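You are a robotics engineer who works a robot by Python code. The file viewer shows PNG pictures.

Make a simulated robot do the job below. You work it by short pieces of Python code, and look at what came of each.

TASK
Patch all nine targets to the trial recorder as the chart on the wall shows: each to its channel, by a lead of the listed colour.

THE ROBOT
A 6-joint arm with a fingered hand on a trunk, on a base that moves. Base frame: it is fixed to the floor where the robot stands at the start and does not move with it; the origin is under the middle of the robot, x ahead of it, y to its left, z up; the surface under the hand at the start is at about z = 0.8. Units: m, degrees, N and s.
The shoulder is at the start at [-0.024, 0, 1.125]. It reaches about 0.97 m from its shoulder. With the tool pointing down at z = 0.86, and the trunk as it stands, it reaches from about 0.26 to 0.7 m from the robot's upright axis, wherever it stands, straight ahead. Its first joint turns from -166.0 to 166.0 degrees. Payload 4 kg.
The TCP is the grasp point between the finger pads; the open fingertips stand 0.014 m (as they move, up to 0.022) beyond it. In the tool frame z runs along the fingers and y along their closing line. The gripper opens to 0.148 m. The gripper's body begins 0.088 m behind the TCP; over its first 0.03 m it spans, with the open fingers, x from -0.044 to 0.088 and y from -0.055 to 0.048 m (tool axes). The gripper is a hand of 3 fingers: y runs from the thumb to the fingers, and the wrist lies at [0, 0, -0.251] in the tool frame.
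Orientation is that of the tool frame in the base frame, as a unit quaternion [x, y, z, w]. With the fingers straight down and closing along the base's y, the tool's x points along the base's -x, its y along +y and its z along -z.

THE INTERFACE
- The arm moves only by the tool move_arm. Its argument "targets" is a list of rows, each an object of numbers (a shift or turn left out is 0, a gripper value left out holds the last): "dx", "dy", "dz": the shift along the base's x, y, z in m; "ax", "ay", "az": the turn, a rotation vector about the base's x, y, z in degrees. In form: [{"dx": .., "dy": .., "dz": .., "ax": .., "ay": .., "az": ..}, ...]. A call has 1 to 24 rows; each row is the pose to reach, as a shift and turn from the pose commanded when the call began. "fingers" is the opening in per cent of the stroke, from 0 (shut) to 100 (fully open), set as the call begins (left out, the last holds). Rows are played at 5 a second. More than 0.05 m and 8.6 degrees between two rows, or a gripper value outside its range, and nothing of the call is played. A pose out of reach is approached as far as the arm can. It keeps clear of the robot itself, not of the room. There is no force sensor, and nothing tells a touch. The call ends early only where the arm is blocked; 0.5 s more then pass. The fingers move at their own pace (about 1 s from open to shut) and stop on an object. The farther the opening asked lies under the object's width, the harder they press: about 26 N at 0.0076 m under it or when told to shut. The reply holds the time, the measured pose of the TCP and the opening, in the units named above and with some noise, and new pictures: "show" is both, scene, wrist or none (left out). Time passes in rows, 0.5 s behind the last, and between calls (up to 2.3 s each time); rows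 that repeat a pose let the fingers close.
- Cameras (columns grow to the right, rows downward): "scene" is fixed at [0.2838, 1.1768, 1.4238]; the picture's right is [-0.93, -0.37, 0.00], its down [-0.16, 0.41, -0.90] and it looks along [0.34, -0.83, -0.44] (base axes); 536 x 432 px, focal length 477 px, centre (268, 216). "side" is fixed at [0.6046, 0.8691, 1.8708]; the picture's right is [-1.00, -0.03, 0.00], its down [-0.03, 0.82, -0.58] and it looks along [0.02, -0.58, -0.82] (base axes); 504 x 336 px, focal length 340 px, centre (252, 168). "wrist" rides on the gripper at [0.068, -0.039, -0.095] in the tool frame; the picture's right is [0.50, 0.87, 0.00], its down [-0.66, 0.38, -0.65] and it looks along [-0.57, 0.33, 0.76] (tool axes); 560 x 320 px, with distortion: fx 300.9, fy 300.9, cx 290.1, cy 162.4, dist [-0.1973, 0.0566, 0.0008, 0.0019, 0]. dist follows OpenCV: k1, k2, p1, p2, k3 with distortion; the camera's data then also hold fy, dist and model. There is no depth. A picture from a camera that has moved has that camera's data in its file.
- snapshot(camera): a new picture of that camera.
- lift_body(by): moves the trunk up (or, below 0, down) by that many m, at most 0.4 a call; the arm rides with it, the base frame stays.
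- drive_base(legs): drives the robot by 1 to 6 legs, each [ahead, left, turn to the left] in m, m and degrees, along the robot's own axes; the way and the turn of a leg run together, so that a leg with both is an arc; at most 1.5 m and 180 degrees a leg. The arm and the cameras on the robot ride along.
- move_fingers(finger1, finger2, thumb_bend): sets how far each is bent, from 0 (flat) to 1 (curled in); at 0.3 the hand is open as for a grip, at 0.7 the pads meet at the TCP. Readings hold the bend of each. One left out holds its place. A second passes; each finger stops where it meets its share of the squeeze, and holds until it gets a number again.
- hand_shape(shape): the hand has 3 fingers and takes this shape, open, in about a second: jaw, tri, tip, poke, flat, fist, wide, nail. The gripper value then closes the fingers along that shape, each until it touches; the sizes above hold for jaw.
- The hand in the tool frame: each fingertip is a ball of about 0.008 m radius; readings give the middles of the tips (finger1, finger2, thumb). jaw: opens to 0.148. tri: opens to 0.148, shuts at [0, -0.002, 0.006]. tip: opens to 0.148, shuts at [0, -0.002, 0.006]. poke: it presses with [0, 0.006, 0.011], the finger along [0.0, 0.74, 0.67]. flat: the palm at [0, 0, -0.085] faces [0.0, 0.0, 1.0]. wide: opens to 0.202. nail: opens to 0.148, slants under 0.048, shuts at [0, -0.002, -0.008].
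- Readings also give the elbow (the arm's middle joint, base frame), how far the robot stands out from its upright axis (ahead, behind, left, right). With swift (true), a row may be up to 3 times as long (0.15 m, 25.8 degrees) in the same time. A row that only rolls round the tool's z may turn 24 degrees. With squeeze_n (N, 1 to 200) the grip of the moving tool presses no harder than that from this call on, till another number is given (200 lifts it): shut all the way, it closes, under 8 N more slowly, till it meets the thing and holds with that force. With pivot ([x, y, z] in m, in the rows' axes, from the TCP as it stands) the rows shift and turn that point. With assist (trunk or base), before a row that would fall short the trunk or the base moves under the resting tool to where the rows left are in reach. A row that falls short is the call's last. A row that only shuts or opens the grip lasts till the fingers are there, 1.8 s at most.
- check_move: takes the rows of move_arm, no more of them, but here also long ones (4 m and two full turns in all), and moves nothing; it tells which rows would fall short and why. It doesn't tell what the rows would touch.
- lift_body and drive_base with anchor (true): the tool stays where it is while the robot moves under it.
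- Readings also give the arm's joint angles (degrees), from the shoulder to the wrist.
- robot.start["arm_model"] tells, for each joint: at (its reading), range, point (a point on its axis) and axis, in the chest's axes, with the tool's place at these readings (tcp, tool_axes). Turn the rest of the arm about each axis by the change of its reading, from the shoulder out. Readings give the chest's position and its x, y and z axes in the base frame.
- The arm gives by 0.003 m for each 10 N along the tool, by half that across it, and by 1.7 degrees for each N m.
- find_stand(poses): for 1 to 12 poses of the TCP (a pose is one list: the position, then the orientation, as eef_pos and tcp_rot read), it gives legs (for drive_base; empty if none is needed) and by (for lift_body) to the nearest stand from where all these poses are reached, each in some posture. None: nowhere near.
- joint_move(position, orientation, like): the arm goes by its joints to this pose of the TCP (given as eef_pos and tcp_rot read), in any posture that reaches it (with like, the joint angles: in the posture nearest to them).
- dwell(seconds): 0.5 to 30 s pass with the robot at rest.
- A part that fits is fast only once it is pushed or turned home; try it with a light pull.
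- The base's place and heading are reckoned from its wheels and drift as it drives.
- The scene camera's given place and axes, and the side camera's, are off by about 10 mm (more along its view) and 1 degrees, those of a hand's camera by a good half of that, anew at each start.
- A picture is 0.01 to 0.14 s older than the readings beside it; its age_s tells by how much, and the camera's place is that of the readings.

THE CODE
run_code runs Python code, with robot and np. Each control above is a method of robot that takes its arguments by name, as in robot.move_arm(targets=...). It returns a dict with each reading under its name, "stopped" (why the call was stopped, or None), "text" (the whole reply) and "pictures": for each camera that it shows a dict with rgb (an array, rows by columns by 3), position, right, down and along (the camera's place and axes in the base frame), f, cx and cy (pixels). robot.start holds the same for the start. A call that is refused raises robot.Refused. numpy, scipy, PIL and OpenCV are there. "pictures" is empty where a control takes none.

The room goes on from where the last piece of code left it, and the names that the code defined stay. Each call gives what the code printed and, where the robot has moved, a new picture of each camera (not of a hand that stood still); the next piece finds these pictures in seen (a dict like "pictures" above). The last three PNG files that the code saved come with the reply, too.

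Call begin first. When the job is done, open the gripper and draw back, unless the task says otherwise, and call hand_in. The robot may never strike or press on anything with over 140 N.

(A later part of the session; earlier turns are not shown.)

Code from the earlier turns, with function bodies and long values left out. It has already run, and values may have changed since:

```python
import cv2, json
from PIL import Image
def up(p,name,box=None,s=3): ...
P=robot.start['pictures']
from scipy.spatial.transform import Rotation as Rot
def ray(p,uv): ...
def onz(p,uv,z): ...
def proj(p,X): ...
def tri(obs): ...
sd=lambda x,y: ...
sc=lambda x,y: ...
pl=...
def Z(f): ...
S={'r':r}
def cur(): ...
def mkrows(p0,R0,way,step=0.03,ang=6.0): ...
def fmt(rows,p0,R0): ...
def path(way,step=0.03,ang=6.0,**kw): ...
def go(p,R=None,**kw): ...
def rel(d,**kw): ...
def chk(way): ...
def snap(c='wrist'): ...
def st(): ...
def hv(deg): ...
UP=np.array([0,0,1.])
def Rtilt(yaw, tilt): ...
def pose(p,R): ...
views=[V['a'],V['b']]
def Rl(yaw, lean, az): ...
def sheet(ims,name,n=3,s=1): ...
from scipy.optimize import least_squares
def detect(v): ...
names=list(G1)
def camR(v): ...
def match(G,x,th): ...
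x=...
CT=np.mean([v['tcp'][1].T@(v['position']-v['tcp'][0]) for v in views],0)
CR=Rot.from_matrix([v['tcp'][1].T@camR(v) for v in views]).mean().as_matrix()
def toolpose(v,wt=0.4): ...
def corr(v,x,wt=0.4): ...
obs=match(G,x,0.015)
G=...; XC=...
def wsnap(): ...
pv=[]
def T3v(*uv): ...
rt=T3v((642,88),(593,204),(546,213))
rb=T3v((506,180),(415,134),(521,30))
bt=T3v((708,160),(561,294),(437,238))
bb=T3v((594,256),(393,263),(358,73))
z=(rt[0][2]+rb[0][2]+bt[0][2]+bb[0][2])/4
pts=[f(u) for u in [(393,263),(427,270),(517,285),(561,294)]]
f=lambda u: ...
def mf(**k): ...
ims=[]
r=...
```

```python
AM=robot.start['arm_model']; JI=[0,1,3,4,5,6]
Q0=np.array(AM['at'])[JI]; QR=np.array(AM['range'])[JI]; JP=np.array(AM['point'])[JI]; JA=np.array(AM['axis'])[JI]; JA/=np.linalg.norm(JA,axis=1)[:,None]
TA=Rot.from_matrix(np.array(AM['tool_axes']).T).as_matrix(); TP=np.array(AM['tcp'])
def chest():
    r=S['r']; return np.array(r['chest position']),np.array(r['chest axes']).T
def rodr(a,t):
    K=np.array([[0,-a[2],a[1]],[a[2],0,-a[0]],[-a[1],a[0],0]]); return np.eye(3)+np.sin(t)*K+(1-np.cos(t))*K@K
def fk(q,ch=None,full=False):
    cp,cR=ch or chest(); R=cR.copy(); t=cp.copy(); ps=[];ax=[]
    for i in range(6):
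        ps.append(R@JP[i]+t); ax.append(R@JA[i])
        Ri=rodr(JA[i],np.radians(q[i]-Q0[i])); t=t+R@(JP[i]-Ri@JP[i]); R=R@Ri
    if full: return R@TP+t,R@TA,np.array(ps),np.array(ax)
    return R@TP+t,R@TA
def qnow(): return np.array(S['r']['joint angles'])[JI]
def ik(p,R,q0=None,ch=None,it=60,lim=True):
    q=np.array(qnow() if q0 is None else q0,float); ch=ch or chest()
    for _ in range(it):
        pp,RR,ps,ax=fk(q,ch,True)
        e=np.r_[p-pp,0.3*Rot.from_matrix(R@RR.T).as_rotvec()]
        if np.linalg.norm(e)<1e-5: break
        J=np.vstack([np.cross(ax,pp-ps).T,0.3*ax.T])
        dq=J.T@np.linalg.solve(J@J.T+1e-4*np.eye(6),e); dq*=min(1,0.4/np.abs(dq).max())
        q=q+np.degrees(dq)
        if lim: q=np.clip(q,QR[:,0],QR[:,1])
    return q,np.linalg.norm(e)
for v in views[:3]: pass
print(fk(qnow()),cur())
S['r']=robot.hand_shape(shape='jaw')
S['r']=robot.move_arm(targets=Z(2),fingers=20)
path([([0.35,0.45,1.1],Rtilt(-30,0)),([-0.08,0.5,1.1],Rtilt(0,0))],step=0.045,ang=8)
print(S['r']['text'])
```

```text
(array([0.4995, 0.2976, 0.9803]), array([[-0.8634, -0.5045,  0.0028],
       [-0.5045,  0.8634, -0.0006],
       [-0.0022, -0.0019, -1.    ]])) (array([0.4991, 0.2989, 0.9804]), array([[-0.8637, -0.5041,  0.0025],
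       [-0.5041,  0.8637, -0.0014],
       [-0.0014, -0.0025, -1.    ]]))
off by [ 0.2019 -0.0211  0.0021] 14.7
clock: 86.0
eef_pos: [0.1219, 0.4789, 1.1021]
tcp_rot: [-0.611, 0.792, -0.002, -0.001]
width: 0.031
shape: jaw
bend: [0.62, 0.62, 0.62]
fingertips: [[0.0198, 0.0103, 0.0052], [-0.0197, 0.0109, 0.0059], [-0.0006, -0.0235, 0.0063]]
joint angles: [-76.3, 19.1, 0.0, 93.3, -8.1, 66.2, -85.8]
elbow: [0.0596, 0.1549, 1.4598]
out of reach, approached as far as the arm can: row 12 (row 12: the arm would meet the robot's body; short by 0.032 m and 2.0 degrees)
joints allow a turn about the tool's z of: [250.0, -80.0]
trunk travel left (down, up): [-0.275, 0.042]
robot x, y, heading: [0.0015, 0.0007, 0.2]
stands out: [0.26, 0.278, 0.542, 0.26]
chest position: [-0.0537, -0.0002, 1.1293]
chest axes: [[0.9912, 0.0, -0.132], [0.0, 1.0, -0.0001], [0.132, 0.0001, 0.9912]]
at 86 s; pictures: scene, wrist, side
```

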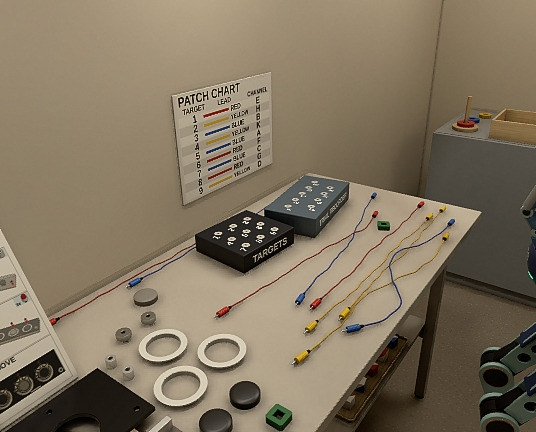

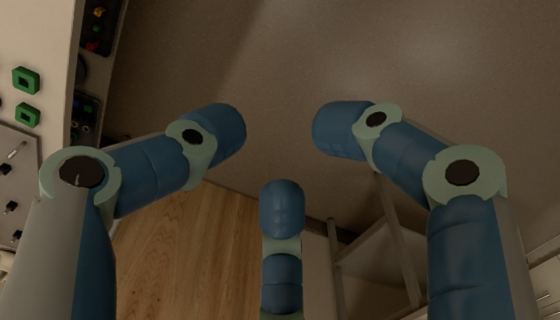

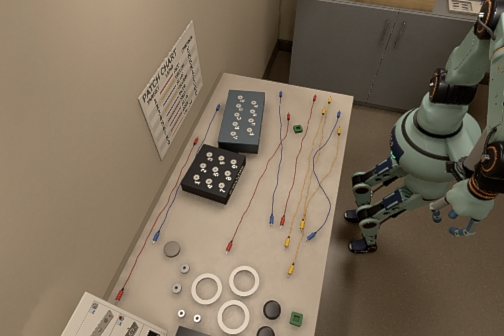

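```python
go([0.42,0.25,1.1],Rtilt(-60,0),step=0.045)
S['r']=robot.hand_shape(shape='jaw')
ZP=0.806
LM=[(G['1'],'T1'),(G['3'],'T3'),(G['7'],'T7'),(G['9'],'T9'),(G['A'],'A'),(G['E'],'E'),(G['F'],'F'),(G['K'],'K')]
def ow(v,u): return onz(v,(np.array(u)-0.5)/2,ZP)
LM+=[(ow(pv[2],(532,122)),'r1L'),(ow(pv[2],(397,155)),'b1L'),(ow(pv[2],(665,327)),'y1L'),(ow(pv[2],(800,87)),'y2L'),(ow(pv[2],(738,480)),'y3L'),(ow(pv[1],(670,543)),'r2L')]
v11=corr(views[11],XC)
LM+=[(onz(v11,(93,219),ZP),'r2R'),(onz(v11,(201,277),ZP),'b1R')]
XF={}
def fcorr(v,x):
    q=dict(v); Rc=camR(v); q['position']=v['position']+Rc@x[:3]; Rc=Rc@Rot.from_rotvec(x[3:6]).as_matrix()
    q['right'],q['down'],q['along']=Rc[:,0],Rc[:,1],Rc[:,2]; return q
for c,j,fn,s_ in [('side',0,sd,4),('scene',1,sc,3)]:
    U=np.array([np.array(fn(*pl[k][j]))-0.5+0.5/s_ for _,k in LM]); X=np.array([a for a,_ in LM])
    s=least_squares(lambda z:np.r_[(proj(fcorr(P[c],z),X)-U).ravel(),z[:3]/0.03],np.zeros(6),x_scale=0.01)
    XF[c]=s.x; print(c,s.x[:3],np.degrees(s.x[3:]),np.sqrt(np.mean(s.fun**2)))
def fsnap(c): return fcorr(snap(c),XF[c])
Ps=fcorr(P['side'],XF['side']);Pc=fcorr(P['scene'],XF['scene'])
for k,(a,b) in pl.items(): print(k,onz(Ps,np.array(sd(*a))-0.4,ZP),onz(Pc,np.array(sc(*b))-0.33,ZP))
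for k,a in {'r3L':(78,940),'r3R':(384,324),'b3R':(472,190),'c1':(495,53),'c2':(1013,145),'c3':(868,1035),'c4':(30,970),'green':(791,273),'disc':(288,755)}.items():
    X=onz(Ps,np.array(sd(*a))-0.4,0.8 if k[0]=='c' else ZP); print(k,X,X@hv(-14),X@hv(76))
def ortho(v,name,x0=0.15,x1=1.15,y0=-0.5,y1=0.75,z=ZP,k=1000,save=True):
    # map: up = +x, left = +y
    xs=x1-(np.arange(int((x1-x0)*k))+.5)/k; ys=y1-(np.arange(int((y1-y0)*k))+.5)/k
    Y,X=np.meshgrid(ys,xs); W=np.stack([X.ravel(),Y.ravel(),np.full(X.size,z)],1)
    u=proj(v,W).astype(np.float32)
    c=(W-v['position']); dep=c@v['along']; bad=(dep<0.02)|(np.linalg.norm(c,axis=1)>dep*1.8); u[bad]=-10
    u=u.reshape(*X.shape,2)
    im=cv2.remap(v['rgb'],u[...,0].copy(),u[...,1].copy(),cv2.INTER_CUBIC)
    g=0.1 if x1-x0>0.35 else 0.02
    for x in np.arange(np.ceil(x0/g)*g,x1,g):
        r=int((x1-x)*k); cv2.putText(im,'%.2f'%x,(0,r+4),0,0.4,(0,255,255),1)
        for y in np.arange(np.ceil(y0/g)*g,y1,g): cv2.drawMarker(im,(int((y1-y)*k),r),(0,255,255),0,5,1)
    for y in np.arange(np.ceil(y0/g)*g,y1,g): cv2.putText(im,'%.2f'%y,(int((y1-y)*k)-14,12),0,0.4,(0,255,255),1)
    if save: Image.fromarray(im).save(name)
    return im
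ortho(Ps,'a.png')
```

```text
side [ 0.0033  0.0024 -0.0182] [ 0.1413 -0.2952  0.6809] 0.29104803558209785
scene [-0.0005 -0.0084 -0.0079] [ 0.4875 -0.4817  1.2439] 0.3510078046945844
b1L [0.5595 0.3382 0.806 ] [0.5597 0.336  0.806 ]
r1L [0.5211 0.3423 0.806 ] [0.5213 0.3421 0.806 ]
y1L [0.5081 0.4208 0.806 ] [0.5078 0.4205 0.806 ]
y2L [0.4522 0.3553 0.806 ] [0.4531 0.3554 0.806 ]
y3L [0.4984 0.5125 0.806 ] [0.4981 0.5154 0.806 ]
b2L [0.4251 0.3966 0.806 ] [0.4262 0.3985 0.806 ]
r2L [0.7021 0.4399 0.806 ] [0.7012 0.4396 0.806 ]
b3L [0.9525 0.4099 0.806 ] [0.9523 0.4102 0.806 ]
b1R [ 0.5124 -0.2993  0.806 ] [ 0.5139 -0.3012  0.806 ]
r2R [ 0.4819 -0.1612  0.806 ] [ 0.4827 -0.1609  0.806 ]
r1R [ 0.3601 -0.2767  0.806 ] [ 0.3599 -0.2764  0.806 ]
yaR [ 0.3263 -0.1936  0.806 ] [ 0.3272 -0.1896  0.806 ]
ybR [ 0.2925 -0.2662  0.806 ] [ 0.2937 -0.2591  0.806 ]
b2R [ 0.2626 -0.1794  0.806 ] [ 0.2644 -0.1756  0.806 ]
y3R [ 0.2726 -0.0793  0.806 ] [ 0.2743 -0.0755  0.806 ]
T1 [0.8444 0.1629 0.806 ] [0.8787 0.1145 0.806 ]
T3 [0.8064 0.0525 0.806 ] [0.8394 0.0017 0.806 ]
T7 [0.745  0.1984 0.806 ] [0.7755 0.151  0.806 ]
T9 [0.7081 0.0882 0.806 ] [0.7372 0.0365 0.806 ]
A [ 0.7166 -0.0586  0.806 ] [ 0.7521 -0.129   0.806 ]
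E [ 0.6973 -0.2788  0.806 ] [ 0.7328 -0.3556  0.806 ]
F [ 0.6491 -0.0806  0.806 ] [ 0.6793 -0.1484  0.806 ]
K [ 0.6338 -0.244   0.806 ] [ 0.6672 -0.321   0.806 ]
r3L [1.03   0.6035 0.806 ] 0.8534324579109358 0.8347290966182088
r3R [ 0.8681 -0.0168  0.806 ] 0.8464164111890465 0.1937520236607922
b3R [ 0.7934 -0.2119  0.806 ] 0.821094386722559 -0.013631549546897862
c1 [ 0.786  -0.4525  0.8   ] 0.8720832864509777 -0.24887100215242525
c2 [ 0.1811 -0.2986  0.8   ] 0.247916645624248 -0.2459052982646214
c3 [0.4267 0.657  0.8   ] 0.2551134922100046 0.7406834282471009
c4 [1.0637 0.6249 0.8   ] 0.8809565833188758 0.8637019120496506
green [ 0.4454 -0.0935  0.806 ] 0.45475551529548525 0.017028498239942468
disc [0.8919 0.4508 0.806 ] 0.7563188958047005 0.6531310865810663
at 89 s; pictures: scene, wrist, side, a.png
```

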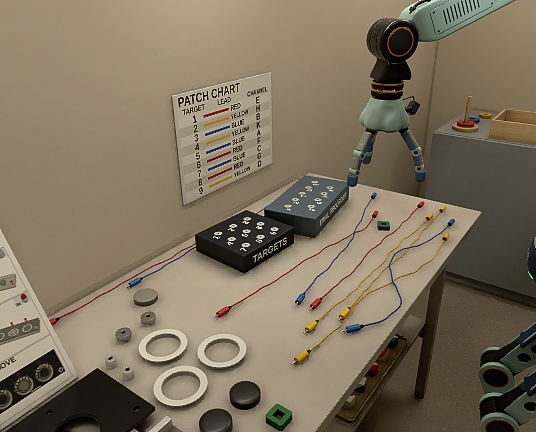

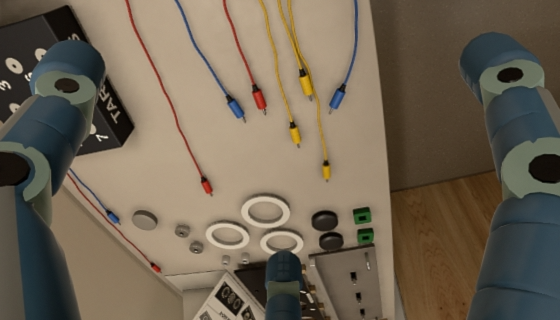

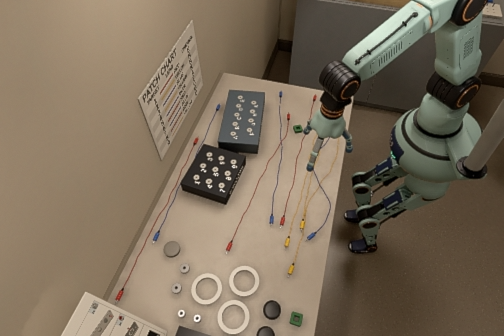

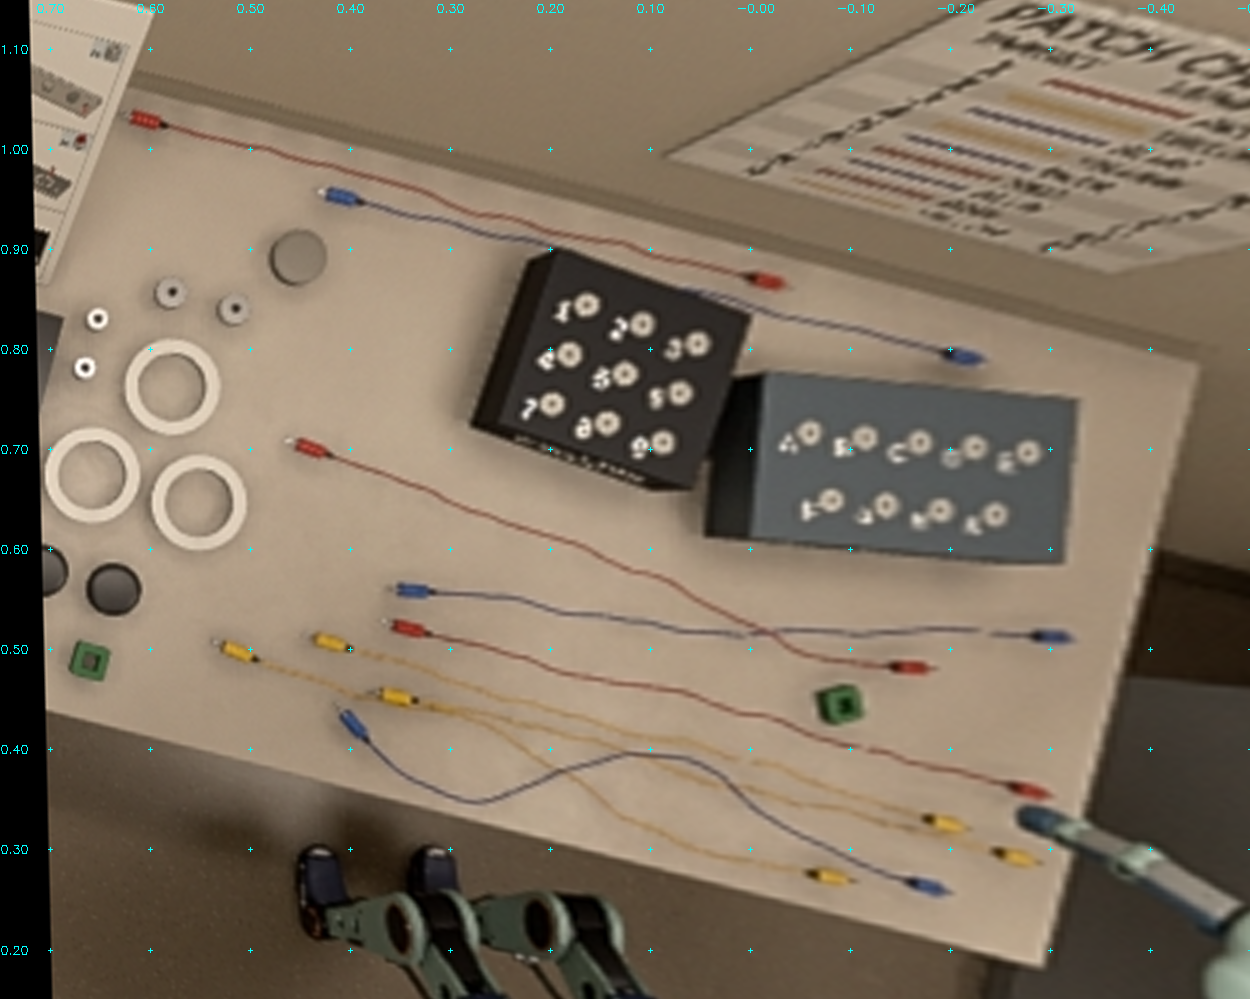

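```python
from scipy.optimize import minimize
def cmask(im,col):
    f=im.astype(np.float32)+1; r,g,b=f[...,0],f[...,1],f[...,2]
    if col=='r': return np.clip((r/g-1.55)/0.6,0,1)*(r>45)
    if col=='y': return np.clip((g/b-1.7)/0.7,0,1)*(r/g<1.65)*(g>40)
    if col=='b': return np.clip((b/r-1.3)/0.6,0,1)*np.clip((b/g-1.25)/0.12,0,1)*(b>35)
    if col=='k': return np.clip((75-np.max(f,2))/25,0,1)
def ringpts(c,n,s,r,m=20):
    a=np.cross(n,[0.3,0.5,0.81]);a/=np.linalg.norm(a);b=np.cross(n,a);t=np.linspace(0,2*np.pi,m,endpoint=False)
    return c+n*s+r*(np.outer(np.cos(t),a)+np.outer(np.sin(t),b))
def hulls(v,c,n):
    out=[]
    for parts in ([(-.014,.007),(.014,.007)],[(-.014,.0045),(-.024,.0028)],[(.014,.0019),(.026,.0019),(.0274,.0013),(.028,.0003)]):
        u=proj(v,np.vstack([ringpts(c,n,s,r) for s,r in parts])).astype(np.float32)
        out.append(cv2.convexHull(u)[:,0])
    return out
def rend(h,o,shape,ss=4):
    m=np.zeros((shape[0]*ss,shape[1]*ss),np.uint8)
    cv2.fillConvexPoly(m,np.round(((h-o+0.5)*ss-0.5)*16).astype(np.int32),255,cv2.LINE_8,4)
    return cv2.resize(m,(shape[1],shape[0]),interpolation=cv2.INTER_AREA).astype(np.float32)/255
def overlay(v,c,n,half=60,s=4,extra=[]):
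    u=proj(v,c)[0].astype(int); im=cv2.copyMakeBorder(v['rgb'],200,200,200,200,0)[u[1]+200-half:u[1]+200+half,u[0]+200-half:u[0]+200+half]
    im=cv2.resize(im,None,fx=s,fy=s,interpolation=cv2.INTER_CUBIC); o=u-half
    for h in hulls(v,c,n): cv2.polylines(im,[np.round((h-o+0.5)*s-0.5).astype(np.int32)],True,(0,255,0),1)
    for X in extra: cv2.drawMarker(im,tuple(np.round((proj(v,X)[0]-o+0.5)*s-0.5).astype(int).tolist()),(255,0,255),0,10,1)
    return im
def findplug(v,col,xy,head=None,rad=0.02,z=None):
    z=ZP if z is None else z
    k=2000;L=rad+0.03
    om=cmask(ortho(v,None,xy[0]-L,xy[0]+L,xy[1]-L,xy[1]+L,z,k,False),col)
    m=cv2.morphologyEx((om>0.5).astype(np.uint8),cv2.MORPH_OPEN,cv2.getStructuringElement(2,(19,19)))
    n,lab,stt,cen=cv2.connectedComponentsWithStats(m)
    c=[(np.array([xy[0]+L-(cen[i][1]+.5)/k,xy[1]+L-(cen[i][0]+.5)/k]),i) for i in range(1,n) if stt[i,4]>500]
    if not c: print('no plug found'); return None
    c0,i=min(c,key=lambda t:np.linalg.norm(t[0]-np.array(xy[:2])))
    u=proj(v,[*c0,z])[0]; H=int(0.04*v['f']/np.linalg.norm(v['position']-[*c0,z]))
    o=np.maximum(u.astype(int)-H,0); cr=v['rgb'][o[1]:int(u[1])+H,o[0]:int(u[0])+H]
    mc,mk=cmask(cr,col),cmask(cr,'k')
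    def cost(x):
        h=hulls(v,np.array([x[0]/1000,x[1]/1000,z]),hv(x[2]*3)); b=rend(h[0],o,mc.shape); t=rend(h[1],o,mc.shape)*(1-b)
        return float((b*(1-2*mc)).sum()+0.7*(t*(1-2*mk)).sum())
    hs=np.arange(0,360,15) if head is None else head+np.arange(-30,31,10)
    h0=min(hs,key=lambda h:cost([*(c0*1000),h/3])); x0=np.r_[c0*1000,h0/3]
    s=minimize(cost,x0,method='Nelder-Mead',options=dict(initial_simplex=np.vstack([x0,x0+np.eye(3)*1.5]),xatol=0.03,fatol=0.3))
    return np.array([s.x[0]/1000,s.x[1]/1000,z]),(s.x[2]*3+180)%360-180
for v in pv:
    print(findplug(v,'r',(0.521,0.342)),findplug(v,'b',(0.56,0.338)))
PIN=np.array([0,0.009,0.006])
def pickpose(c,h,tilt,back=0.004,dz=0.0):
    R=Rtilt(h,tilt); return c-hv(h)*back+UP*dz-R@PIN,R
c=np.array([0.498,0.513,ZP]);h=72
p,R=pickpose(c,h,55,dz=0.06)
print(chk([([0.48,0.45,1.0],Rtilt(-140,10)),([0.48,0.45,1.0],Rtilt(150,25)),(p,R)]))
for q0 in [qnow(),[-40,30,90,60,60,90],[-40,30,90,-60,-60,90]]: print(ik(p,R,q0))
```

```text
(array([0.5202, 0.3423, 0.806 ]), np.float64(75.40564357368936)) (array([0.5582, 0.3374, 0.806 ]), np.float64(82.80376519097223))
(array([0.52  , 0.3426, 0.806 ]), np.float64(74.49870378539197)) (array([0.5579, 0.3376, 0.806 ]), np.float64(83.46049741149909))
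(array([0.5209, 0.343 , 0.806 ]), np.float64(74.76468007931945)) (array([0.5574, 0.3381, 0.806 ]), np.float64(86.23866984310223))
would fall short: row 1, 2, 3 (row 1: the arm is stretched; short by 0.007 m and 2.0 degrees; another posture of the arm reaches the last pose; with assist the robot looks for a place from which the rows are in reach)
fingertips at the last pose, as now bent (base frame): [[0.558, 0.471, 0.839], [0.423, 0.515, 0.838], [0.513, 0.561, 0.94]]
(array([ -33.9621,   51.6528,   89.6232,  -64.998 ,  -30.7776, -146.4054]), np.float64(5.7991734447882464e-06))
(array([-33.9683,  51.6438,  89.6458, 115.0314,  30.7678,  33.5676]), np.float64(1.1926760512404698e-06))
(array([-34.0058,  51.6201,  89.7937, -64.4883, -30.7743, 172.    ]), np.float64(0.21528660951747008))
at 90 s; pictures: scene, wrist, side
```

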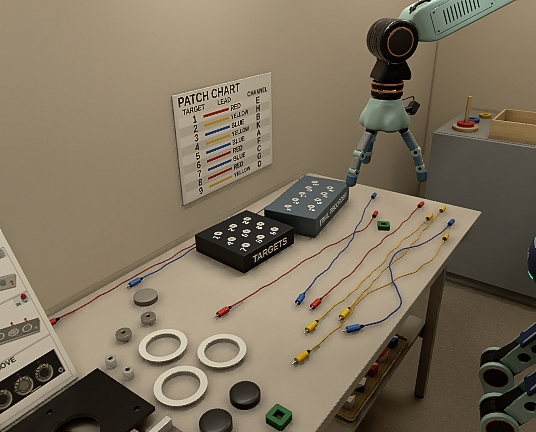

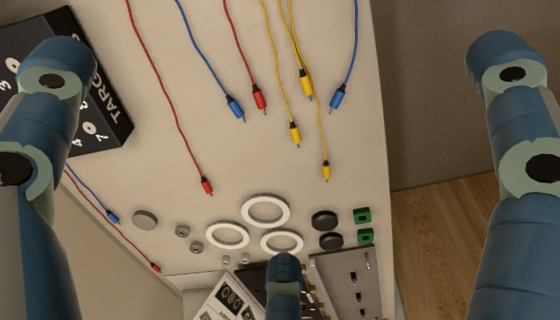

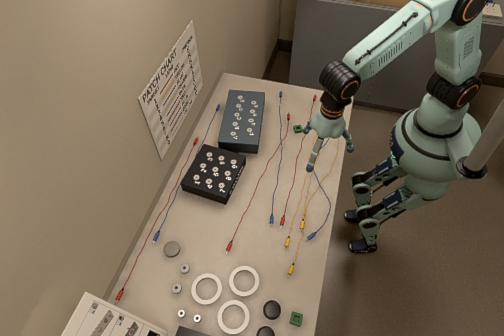

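```python
def iksol(p,R,ch=None,ref=None):
    ch=ch or chest(); ref=qnow() if ref is None else ref
    wc=p-R[:,2]*0.251-ch[0]; j1=-np.degrees(np.arctan2(wc[1],wc[0]))
    best=None
    for j5,j7 in [(0,0),(90,0),(-90,0),(0,120),(0,-120),(120,90),(-120,-90)]:
        q,e=ik(p,R,[j1,35,85,j5,50,j7],ch,lim=False)
        q=(q+180)%360-180
        if q[4]<0: q[3]+=180;q[4]*=-1;q[5]+=180;q=(q+180)%360-180
        if e<5e-4 and q[2]>0: return q,bool(np.all(q>QR[:,0]+2)&np.all(q<QR[:,1]-2))
    return q,False
def plan(way,q0=None,p0=None,R0=None,ch=None,step=0.03,ang=6.5):
    # straight TCP lines; orientation follows a joint-space blend
    if q0 is None: q0=qnow(); p0,R0=cur()
    rows=[];ok=True;qa,pa,Ra=q0,p0,R0; qq=q0.copy()
    for p1,R1 in way:
        p1=np.array(p1,float); R1=Ra if R1 is None else R1
        q1,g=iksol(p1,R1,ch)
        if not g: print('plan: no good IK',p1,q1); ok=False
        Rs=[fk(qa+(q1-qa)*t,ch)[1] for t in np.linspace(0,1,21)]
        mx=max(np.degrees(Rot.from_matrix(Rs[i+1]@Rs[i].T).magnitude()) for i in range(20))*20
        same=Rot.from_matrix(R1@Ra.T).magnitude()<0.35 and np.abs(q1-qa).max()<100
        if same: mx=np.degrees(Rot.from_matrix(R1@Ra.T).magnitude())
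        n=max(1,int(np.ceil(np.linalg.norm(p1-pa)/step)),int(np.ceil(mx/ang)))
        for i in range(1,n+1):
            t=i/n; p=pa+(p1-pa)*t
            if same: R=Rot.from_rotvec(Rot.from_matrix(R1@Ra.T).as_rotvec()*t).as_matrix()@Ra
            else: R=fk(qa+(q1-qa)*t,ch)[1] if i<n else R1
            qq,e=ik(p,R,qq,ch)
            if e>0.002 and ok: print('plan: falls short at',p,qq,round(e,4)); ok=False
            rows.append((p,R))
        qa,pa,Ra=q1,p1,R1
    return rows,ok,qq
def jgo(way,step=0.03,ang=6.5,force=False,**kw):
    rows,ok,q=plan(way,step=step,ang=ang)
    if not ok and not force: raise RuntimeError('bad plan')
    ok=path(rows,step=0.049,ang=8.5,**kw)
    if np.linalg.norm(cur()[0]-rows[-1][0])>0.01: print(S['r']['text']); raise RuntimeError('not reached')
    return ok
mf(finger1=0.59,finger2=0.59,thumb_bend=0.45)
p,R=pickpose(c,h,55,dz=0.05)
jgo([(p+[0,-0.03,0.12],R),(p,R)]); st()
v=wsnap(); o=findplug(v,'y',c); print(o)
up(v,'a.png',s=2); Image.fromarray(overlay(v,o[0],hv(o[1]))).save('b.png')
```

```text
pos [0.4974, 0.5107, 0.8646] q [-34.0, 53.2, 0.0, 88.8, 116.5, 31.1, 31.9] w 0.058 [0.59, 0.59, 0.45] [[0.0257, 0.0153, 0.0064], [-0.0236, 0.0138, 0.0057], [0.0008, -0.0536, 0.0053]] base [0.0015, 0.0007, 0.2] t 100.9
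(array([0.498 , 0.5144, 0.806 ]), np.float64(74.83982363969812))
at 101 s; pictures: scene, wrist, side, a.png, b.png
```

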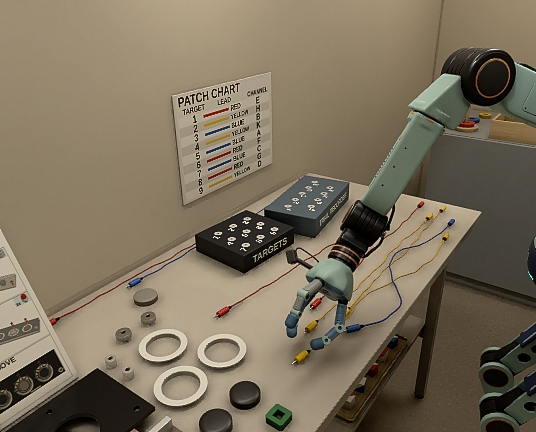

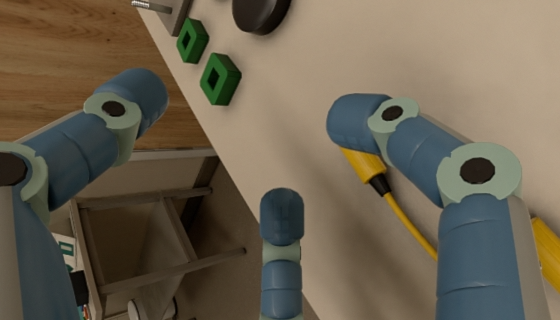

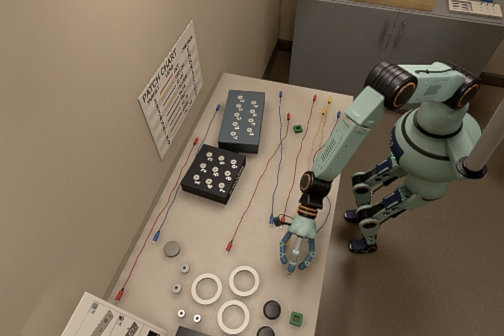

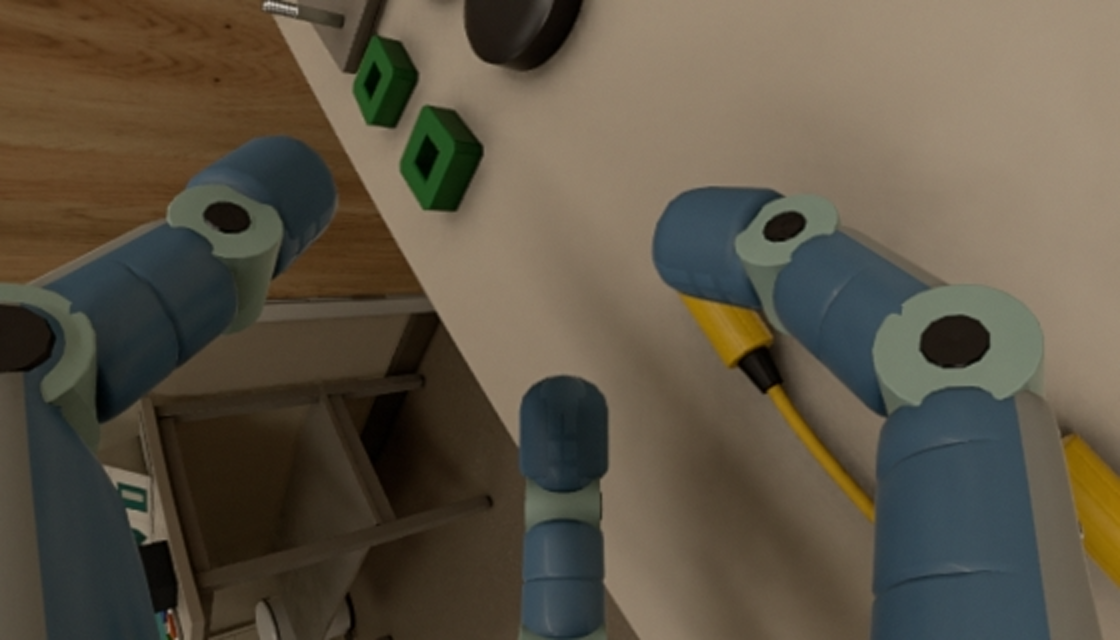

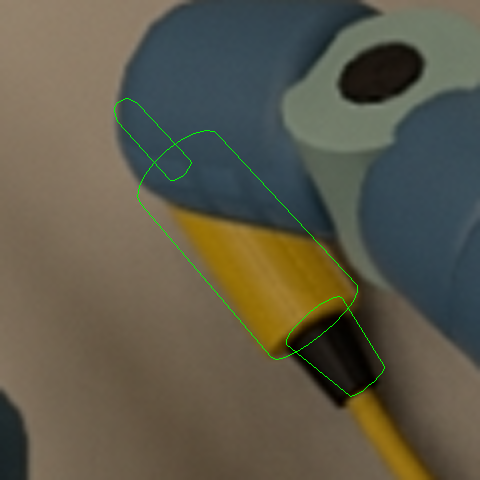

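```python
c,h=o
p,R=pickpose(c,h,55,dz=0.012)
go(p,R,step=0.015); st()
v=wsnap(); o=findplug(v,'y',c); print(o)
def tips(v):
    p,R=v['tool']; return [p+R@np.array(t) for t in S['r']['fingertips']]
Image.fromarray(overlay(v,o[0],hv(o[1]),half=130,extra=tips(v))).save('b.png')
a=fsnap('scene'); Image.fromarray(overlay(a,o[0],hv(o[1]),half=50,s=8,extra=tips(v))).save('a.png')
```

```text
pos [0.4962, 0.51, 0.8306] q [-33.0, 58.0, 0.0, 85.3, 113.3, 33.3, 31.8] w 0.058 [0.59, 0.59, 0.45] [[0.0257, 0.0153, 0.0064], [-0.0236, 0.0138, 0.0057], [0.0008, -0.0536, 0.0053]] base [0.0015, 0.0007, 0.2] t 101.8
(array([0.4996, 0.514 , 0.806 ]), np.float64(66.76736429144484))
at 102 s; pictures: scene, wrist, side, b.png, a.png
```

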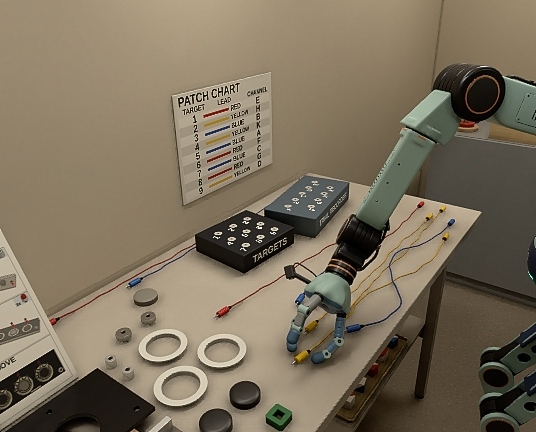

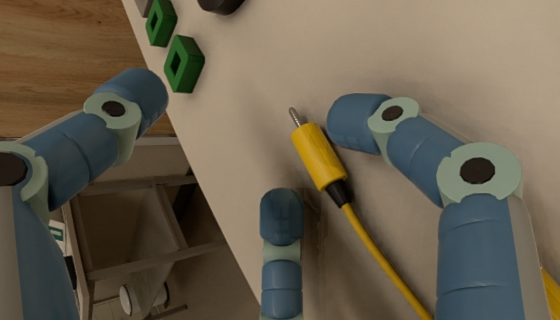

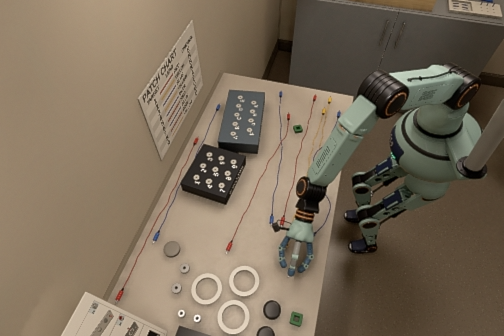

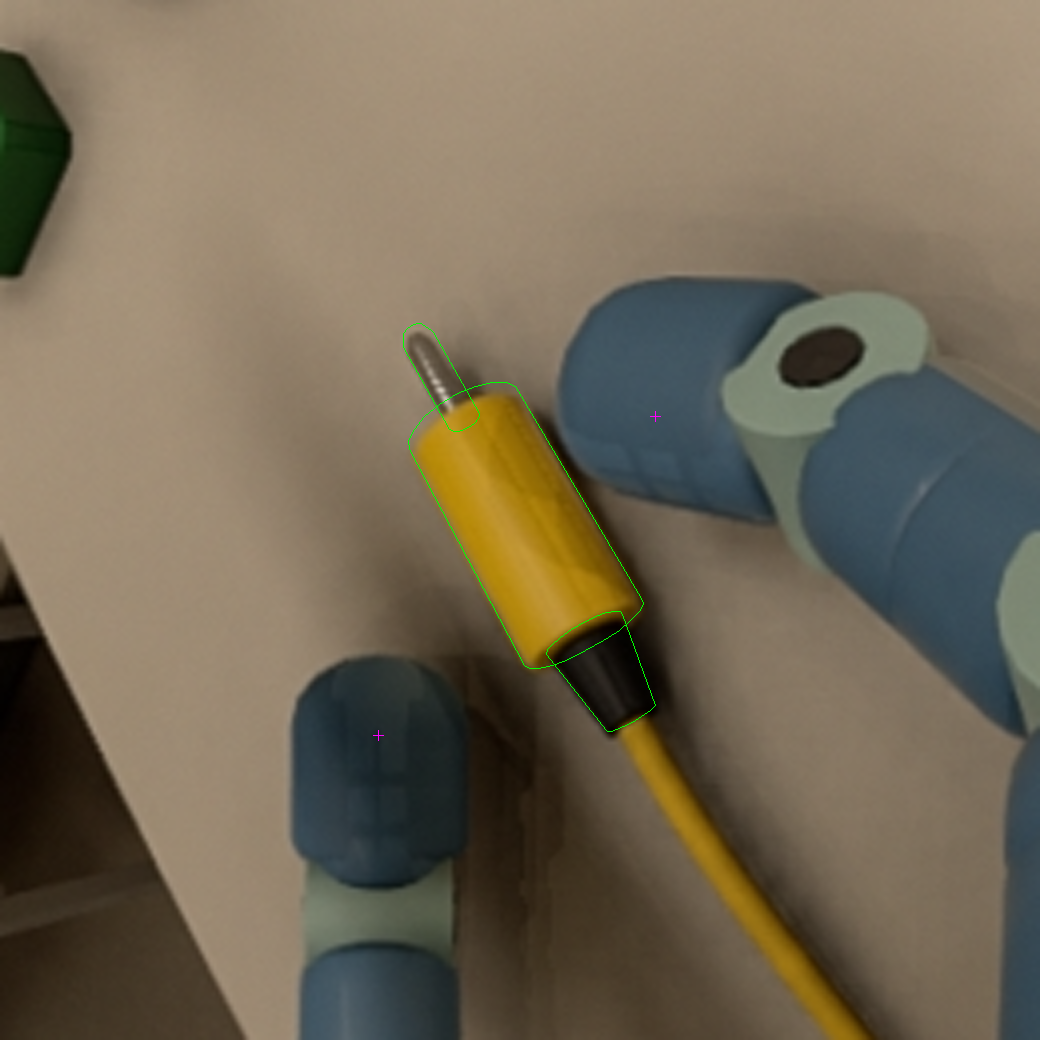

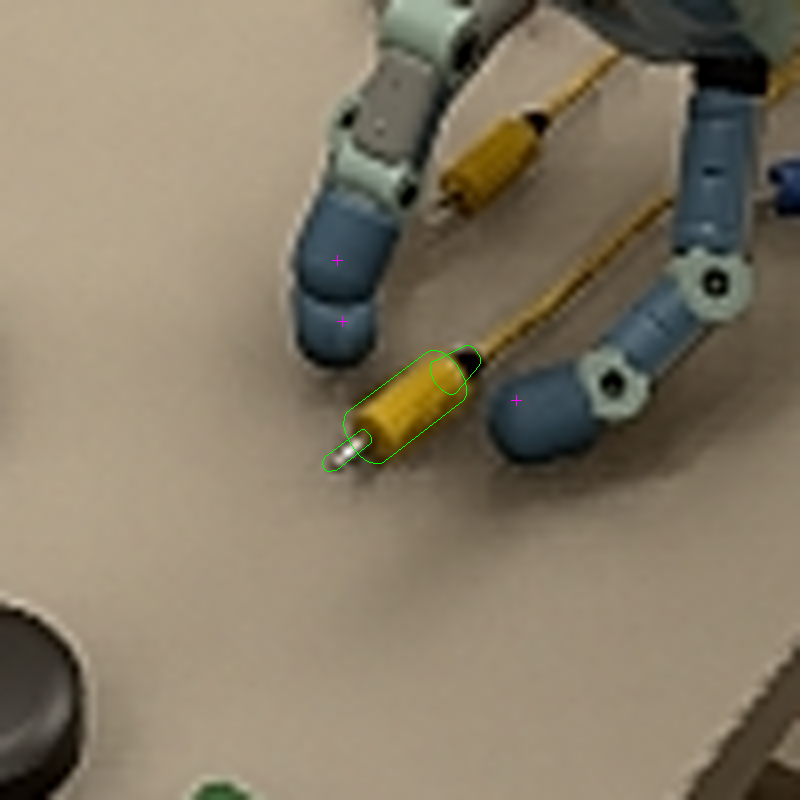

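```python
c,h=o[0],69
p,R=pickpose(c,h,55,dz=0.003)
go(p,R,step=0.005); st(); print(p)
v1=wsnap()
S['r']=robot.move_arm(targets=Z(1),squeeze_n=12)
r=mf(finger1=0.72,finger2=0.72); st(); print(r['text'])
v2=wsnap()
rel([0,0,0.03],step=0.008); st()
v3=wsnap()
sheet([v1,v2,v3],'a.png',2,1.5)
a=fsnap('scene'); Image.fromarray(overlay(a,o[0],hv(o[1]),half=50,s=8,extra=tips(v3))).save('b.png')
```

```text
pos [0.4987, 0.51, 0.8209] q [-34.3, 58.3, 0.0, 87.1, 125.1, 31.5, 25.1] w 0.0553 [0.6, 0.6, 0.45] [[0.0244, 0.0124, 0.0053], [-0.024, 0.0121, 0.0049], [0.0008, -0.0536, 0.0053]] base [0.0015, 0.0007, 0.2] t 102.8
[0.4982 0.5104 0.8198]
pos [0.4977, 0.5102, 0.8212] q [-34.3, 58.4, 0.0, 87.0, 125.0, 31.4, 25.2] w 0.0539 [0.61, 0.61, 0.45] [[0.0233, 0.0108, 0.0054], [-0.0222, 0.0106, 0.0075], [0.0008, -0.0536, 0.0053]] base [0.0015, 0.0007, 0.2] t 104.4
clock: 104.4
eef_pos: [0.4977, 0.5102, 0.8212]
tcp_rot: [0.873, -0.162, 0.081, -0.453]
width: 0.0539
shape: fingers
bend: [0.61, 0.61, 0.45]
fingertips: [[0.0233, 0.0108, 0.0054], [-0.0222, 0.0106, 0.0075], [0.0008, -0.0536, 0.0053]]
joint angles: [-34.3, 58.4, 0.0, 87.0, 125.0, 31.4, 25.2]
elbow: [0.2753, 0.1917, 1.253]
trunk travel left (down, up): [-0.275, 0.042]
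robot x, y, heading: [0.0015, 0.0007, 0.2]
stands out: [0.563, 0.278, 0.558, 0.26]
chest position: [-0.0532, -0.0008, 1.13]
chest axes: [[0.9912, 0.0, -0.1321], [0.0, 1.0, 0.0002], [0.1321, -0.0002, 0.9912]]
pos [0.4995, 0.5114, 0.8495] q [-34.6, 54.9, 0.0, 88.7, 122.7, 30.3, 28.0] w 0.0538 [0.61, 0.61, 0.45] [[0.0243, 0.011, 0.0052], [-0.0212, 0.0095, 0.0095], [0.0008, -0.0536, 0.0053]] base [0.0015, 0.0007, 0.2] t 105.5
at 106 s; pictures: scene, wrist, side, a.png, b.png
```

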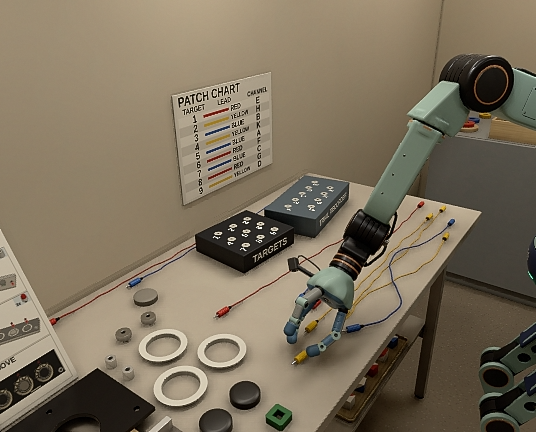

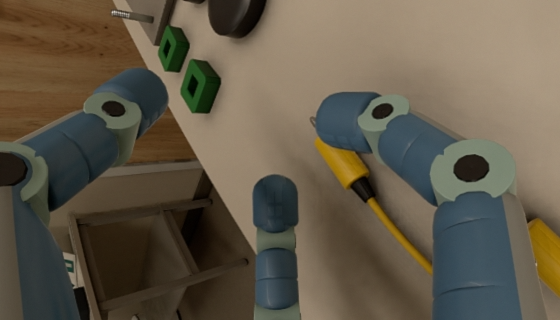

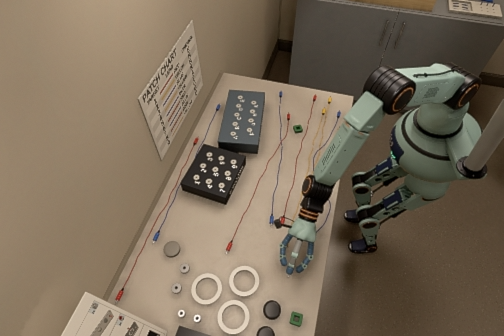

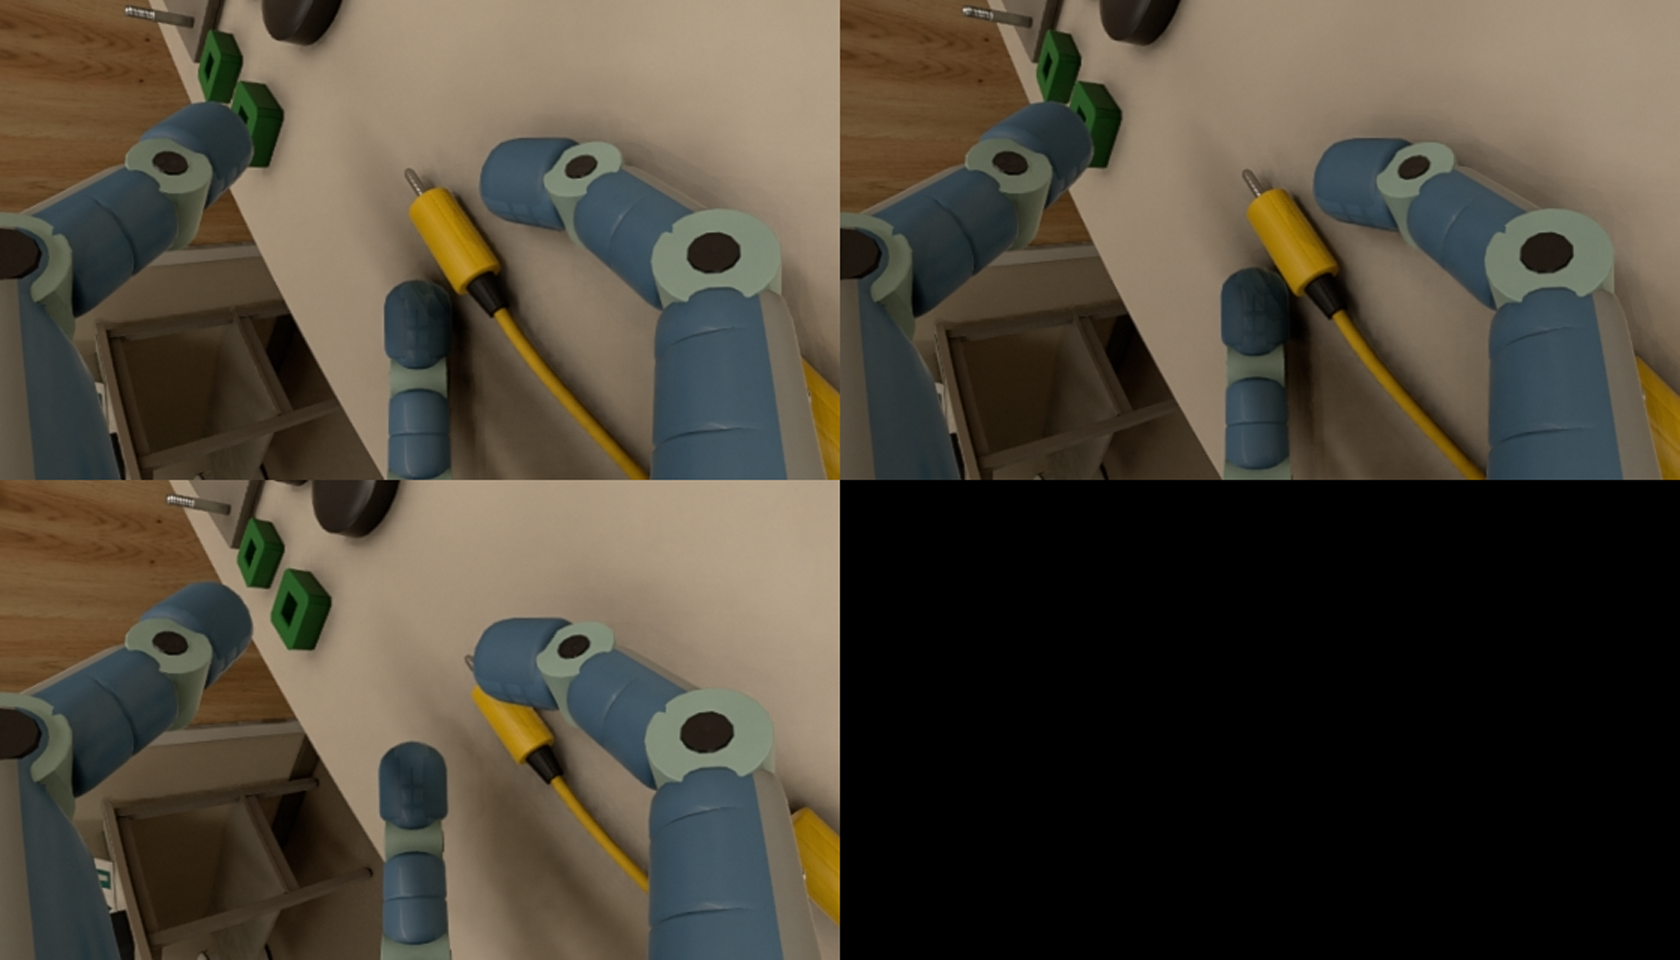

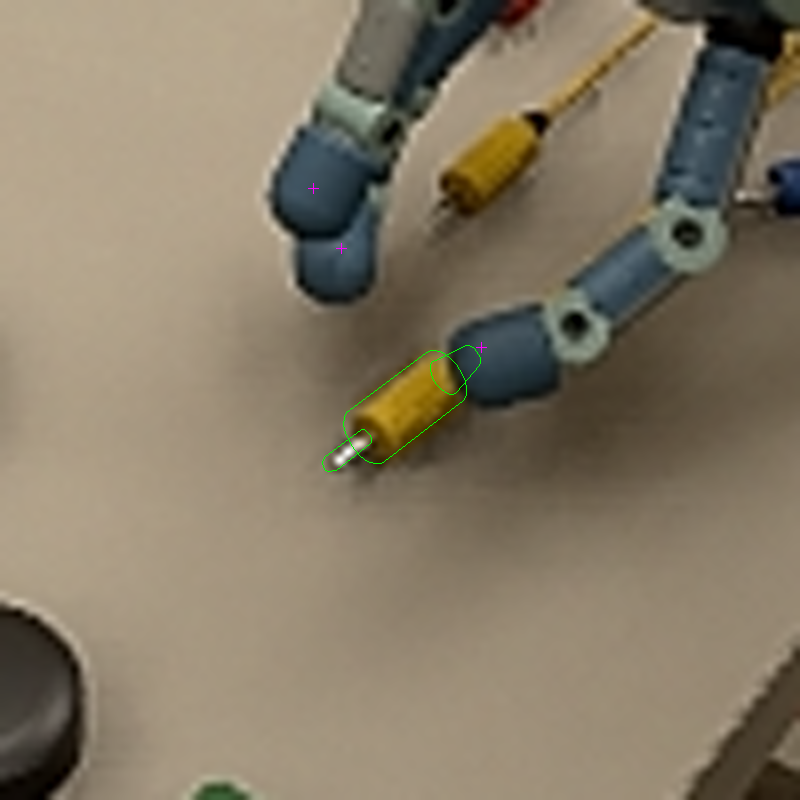

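```python
mf(finger1=0.63,finger2=0.63); st()
p,R=pickpose(c,h,55,dz=0.0045)
go(p+UP*0.008,R,step=0.008); st()
go(p,R,step=0.004); st(); print(p)
v1=wsnap()
r=mf(finger1=0.72,finger2=0.72); st()
v2=wsnap()
rel([0,0,0.03],step=0.008); st()
v3=wsnap()
sheet([v1,v2,v3],'a.png',2,1.5)
a=fsnap('scene'); Image.fromarray(overlay(a,o[0],hv(o[1]),half=50,s=8,extra=tips(v3))).save('b.png')
```

```text
pos [0.4996, 0.5114, 0.8491] q [-34.6, 55.0, 0.0, 88.7, 122.7, 30.3, 28.1] w 0.0523 [0.63, 0.63, 0.45] [[0.019, 0.0098, 0.0054], [-0.0182, 0.0104, 0.0062], [0.0008, -0.0536, 0.0053]] base [0.0015, 0.0007, 0.2] t 106.4
pos [0.498, 0.509, 0.8297] q [-34.5, 57.1, 0.0, 88.4, 126.5, 31.5, 24.1] w 0.0523 [0.63, 0.63, 0.45] [[0.0186, 0.0105, 0.006], [-0.0182, 0.0104, 0.0062], [0.0008, -0.0536, 0.0053]] base [0.0015, 0.0007, 0.2] t 107.4
pos [0.496, 0.5105, 0.8204] q [-34.4, 58.3, 0.0, 87.5, 126.1, 31.8, 23.9] w 0.0518 [0.63, 0.63, 0.45] [[0.0196, 0.0095, 0.0061], [-0.0182, 0.0104, 0.0062], [0.0008, -0.0536, 0.0053]] base [0.0015, 0.0007, 0.2] t 108.5
[0.4982 0.5104 0.8213]
pos [0.4959, 0.5106, 0.8202] q [-34.4, 58.4, 0.0, 87.5, 126.1, 31.8, 23.9] w 0.0457 [0.66, 0.66, 0.45] [[0.0125, 0.006, 0.0075], [-0.0129, 0.0049, 0.007], [0.0008, -0.0536, 0.0053]] base [0.0015, 0.0007, 0.2] t 109.4
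pos [0.4954, 0.511, 0.8499] q [-34.7, 54.5, 0.0, 89.7, 124.3, 30.7, 26.3] w 0.0456 [0.67, 0.66, 0.45] [[0.0122, 0.0052, 0.006], [-0.0129, 0.0049, 0.007], [0.0008, -0.0536, 0.0053]] base [0.0015, 0.0007, 0.2] t 110.6
at 111 s; pictures: scene, wrist, side, a.png, b.png
```

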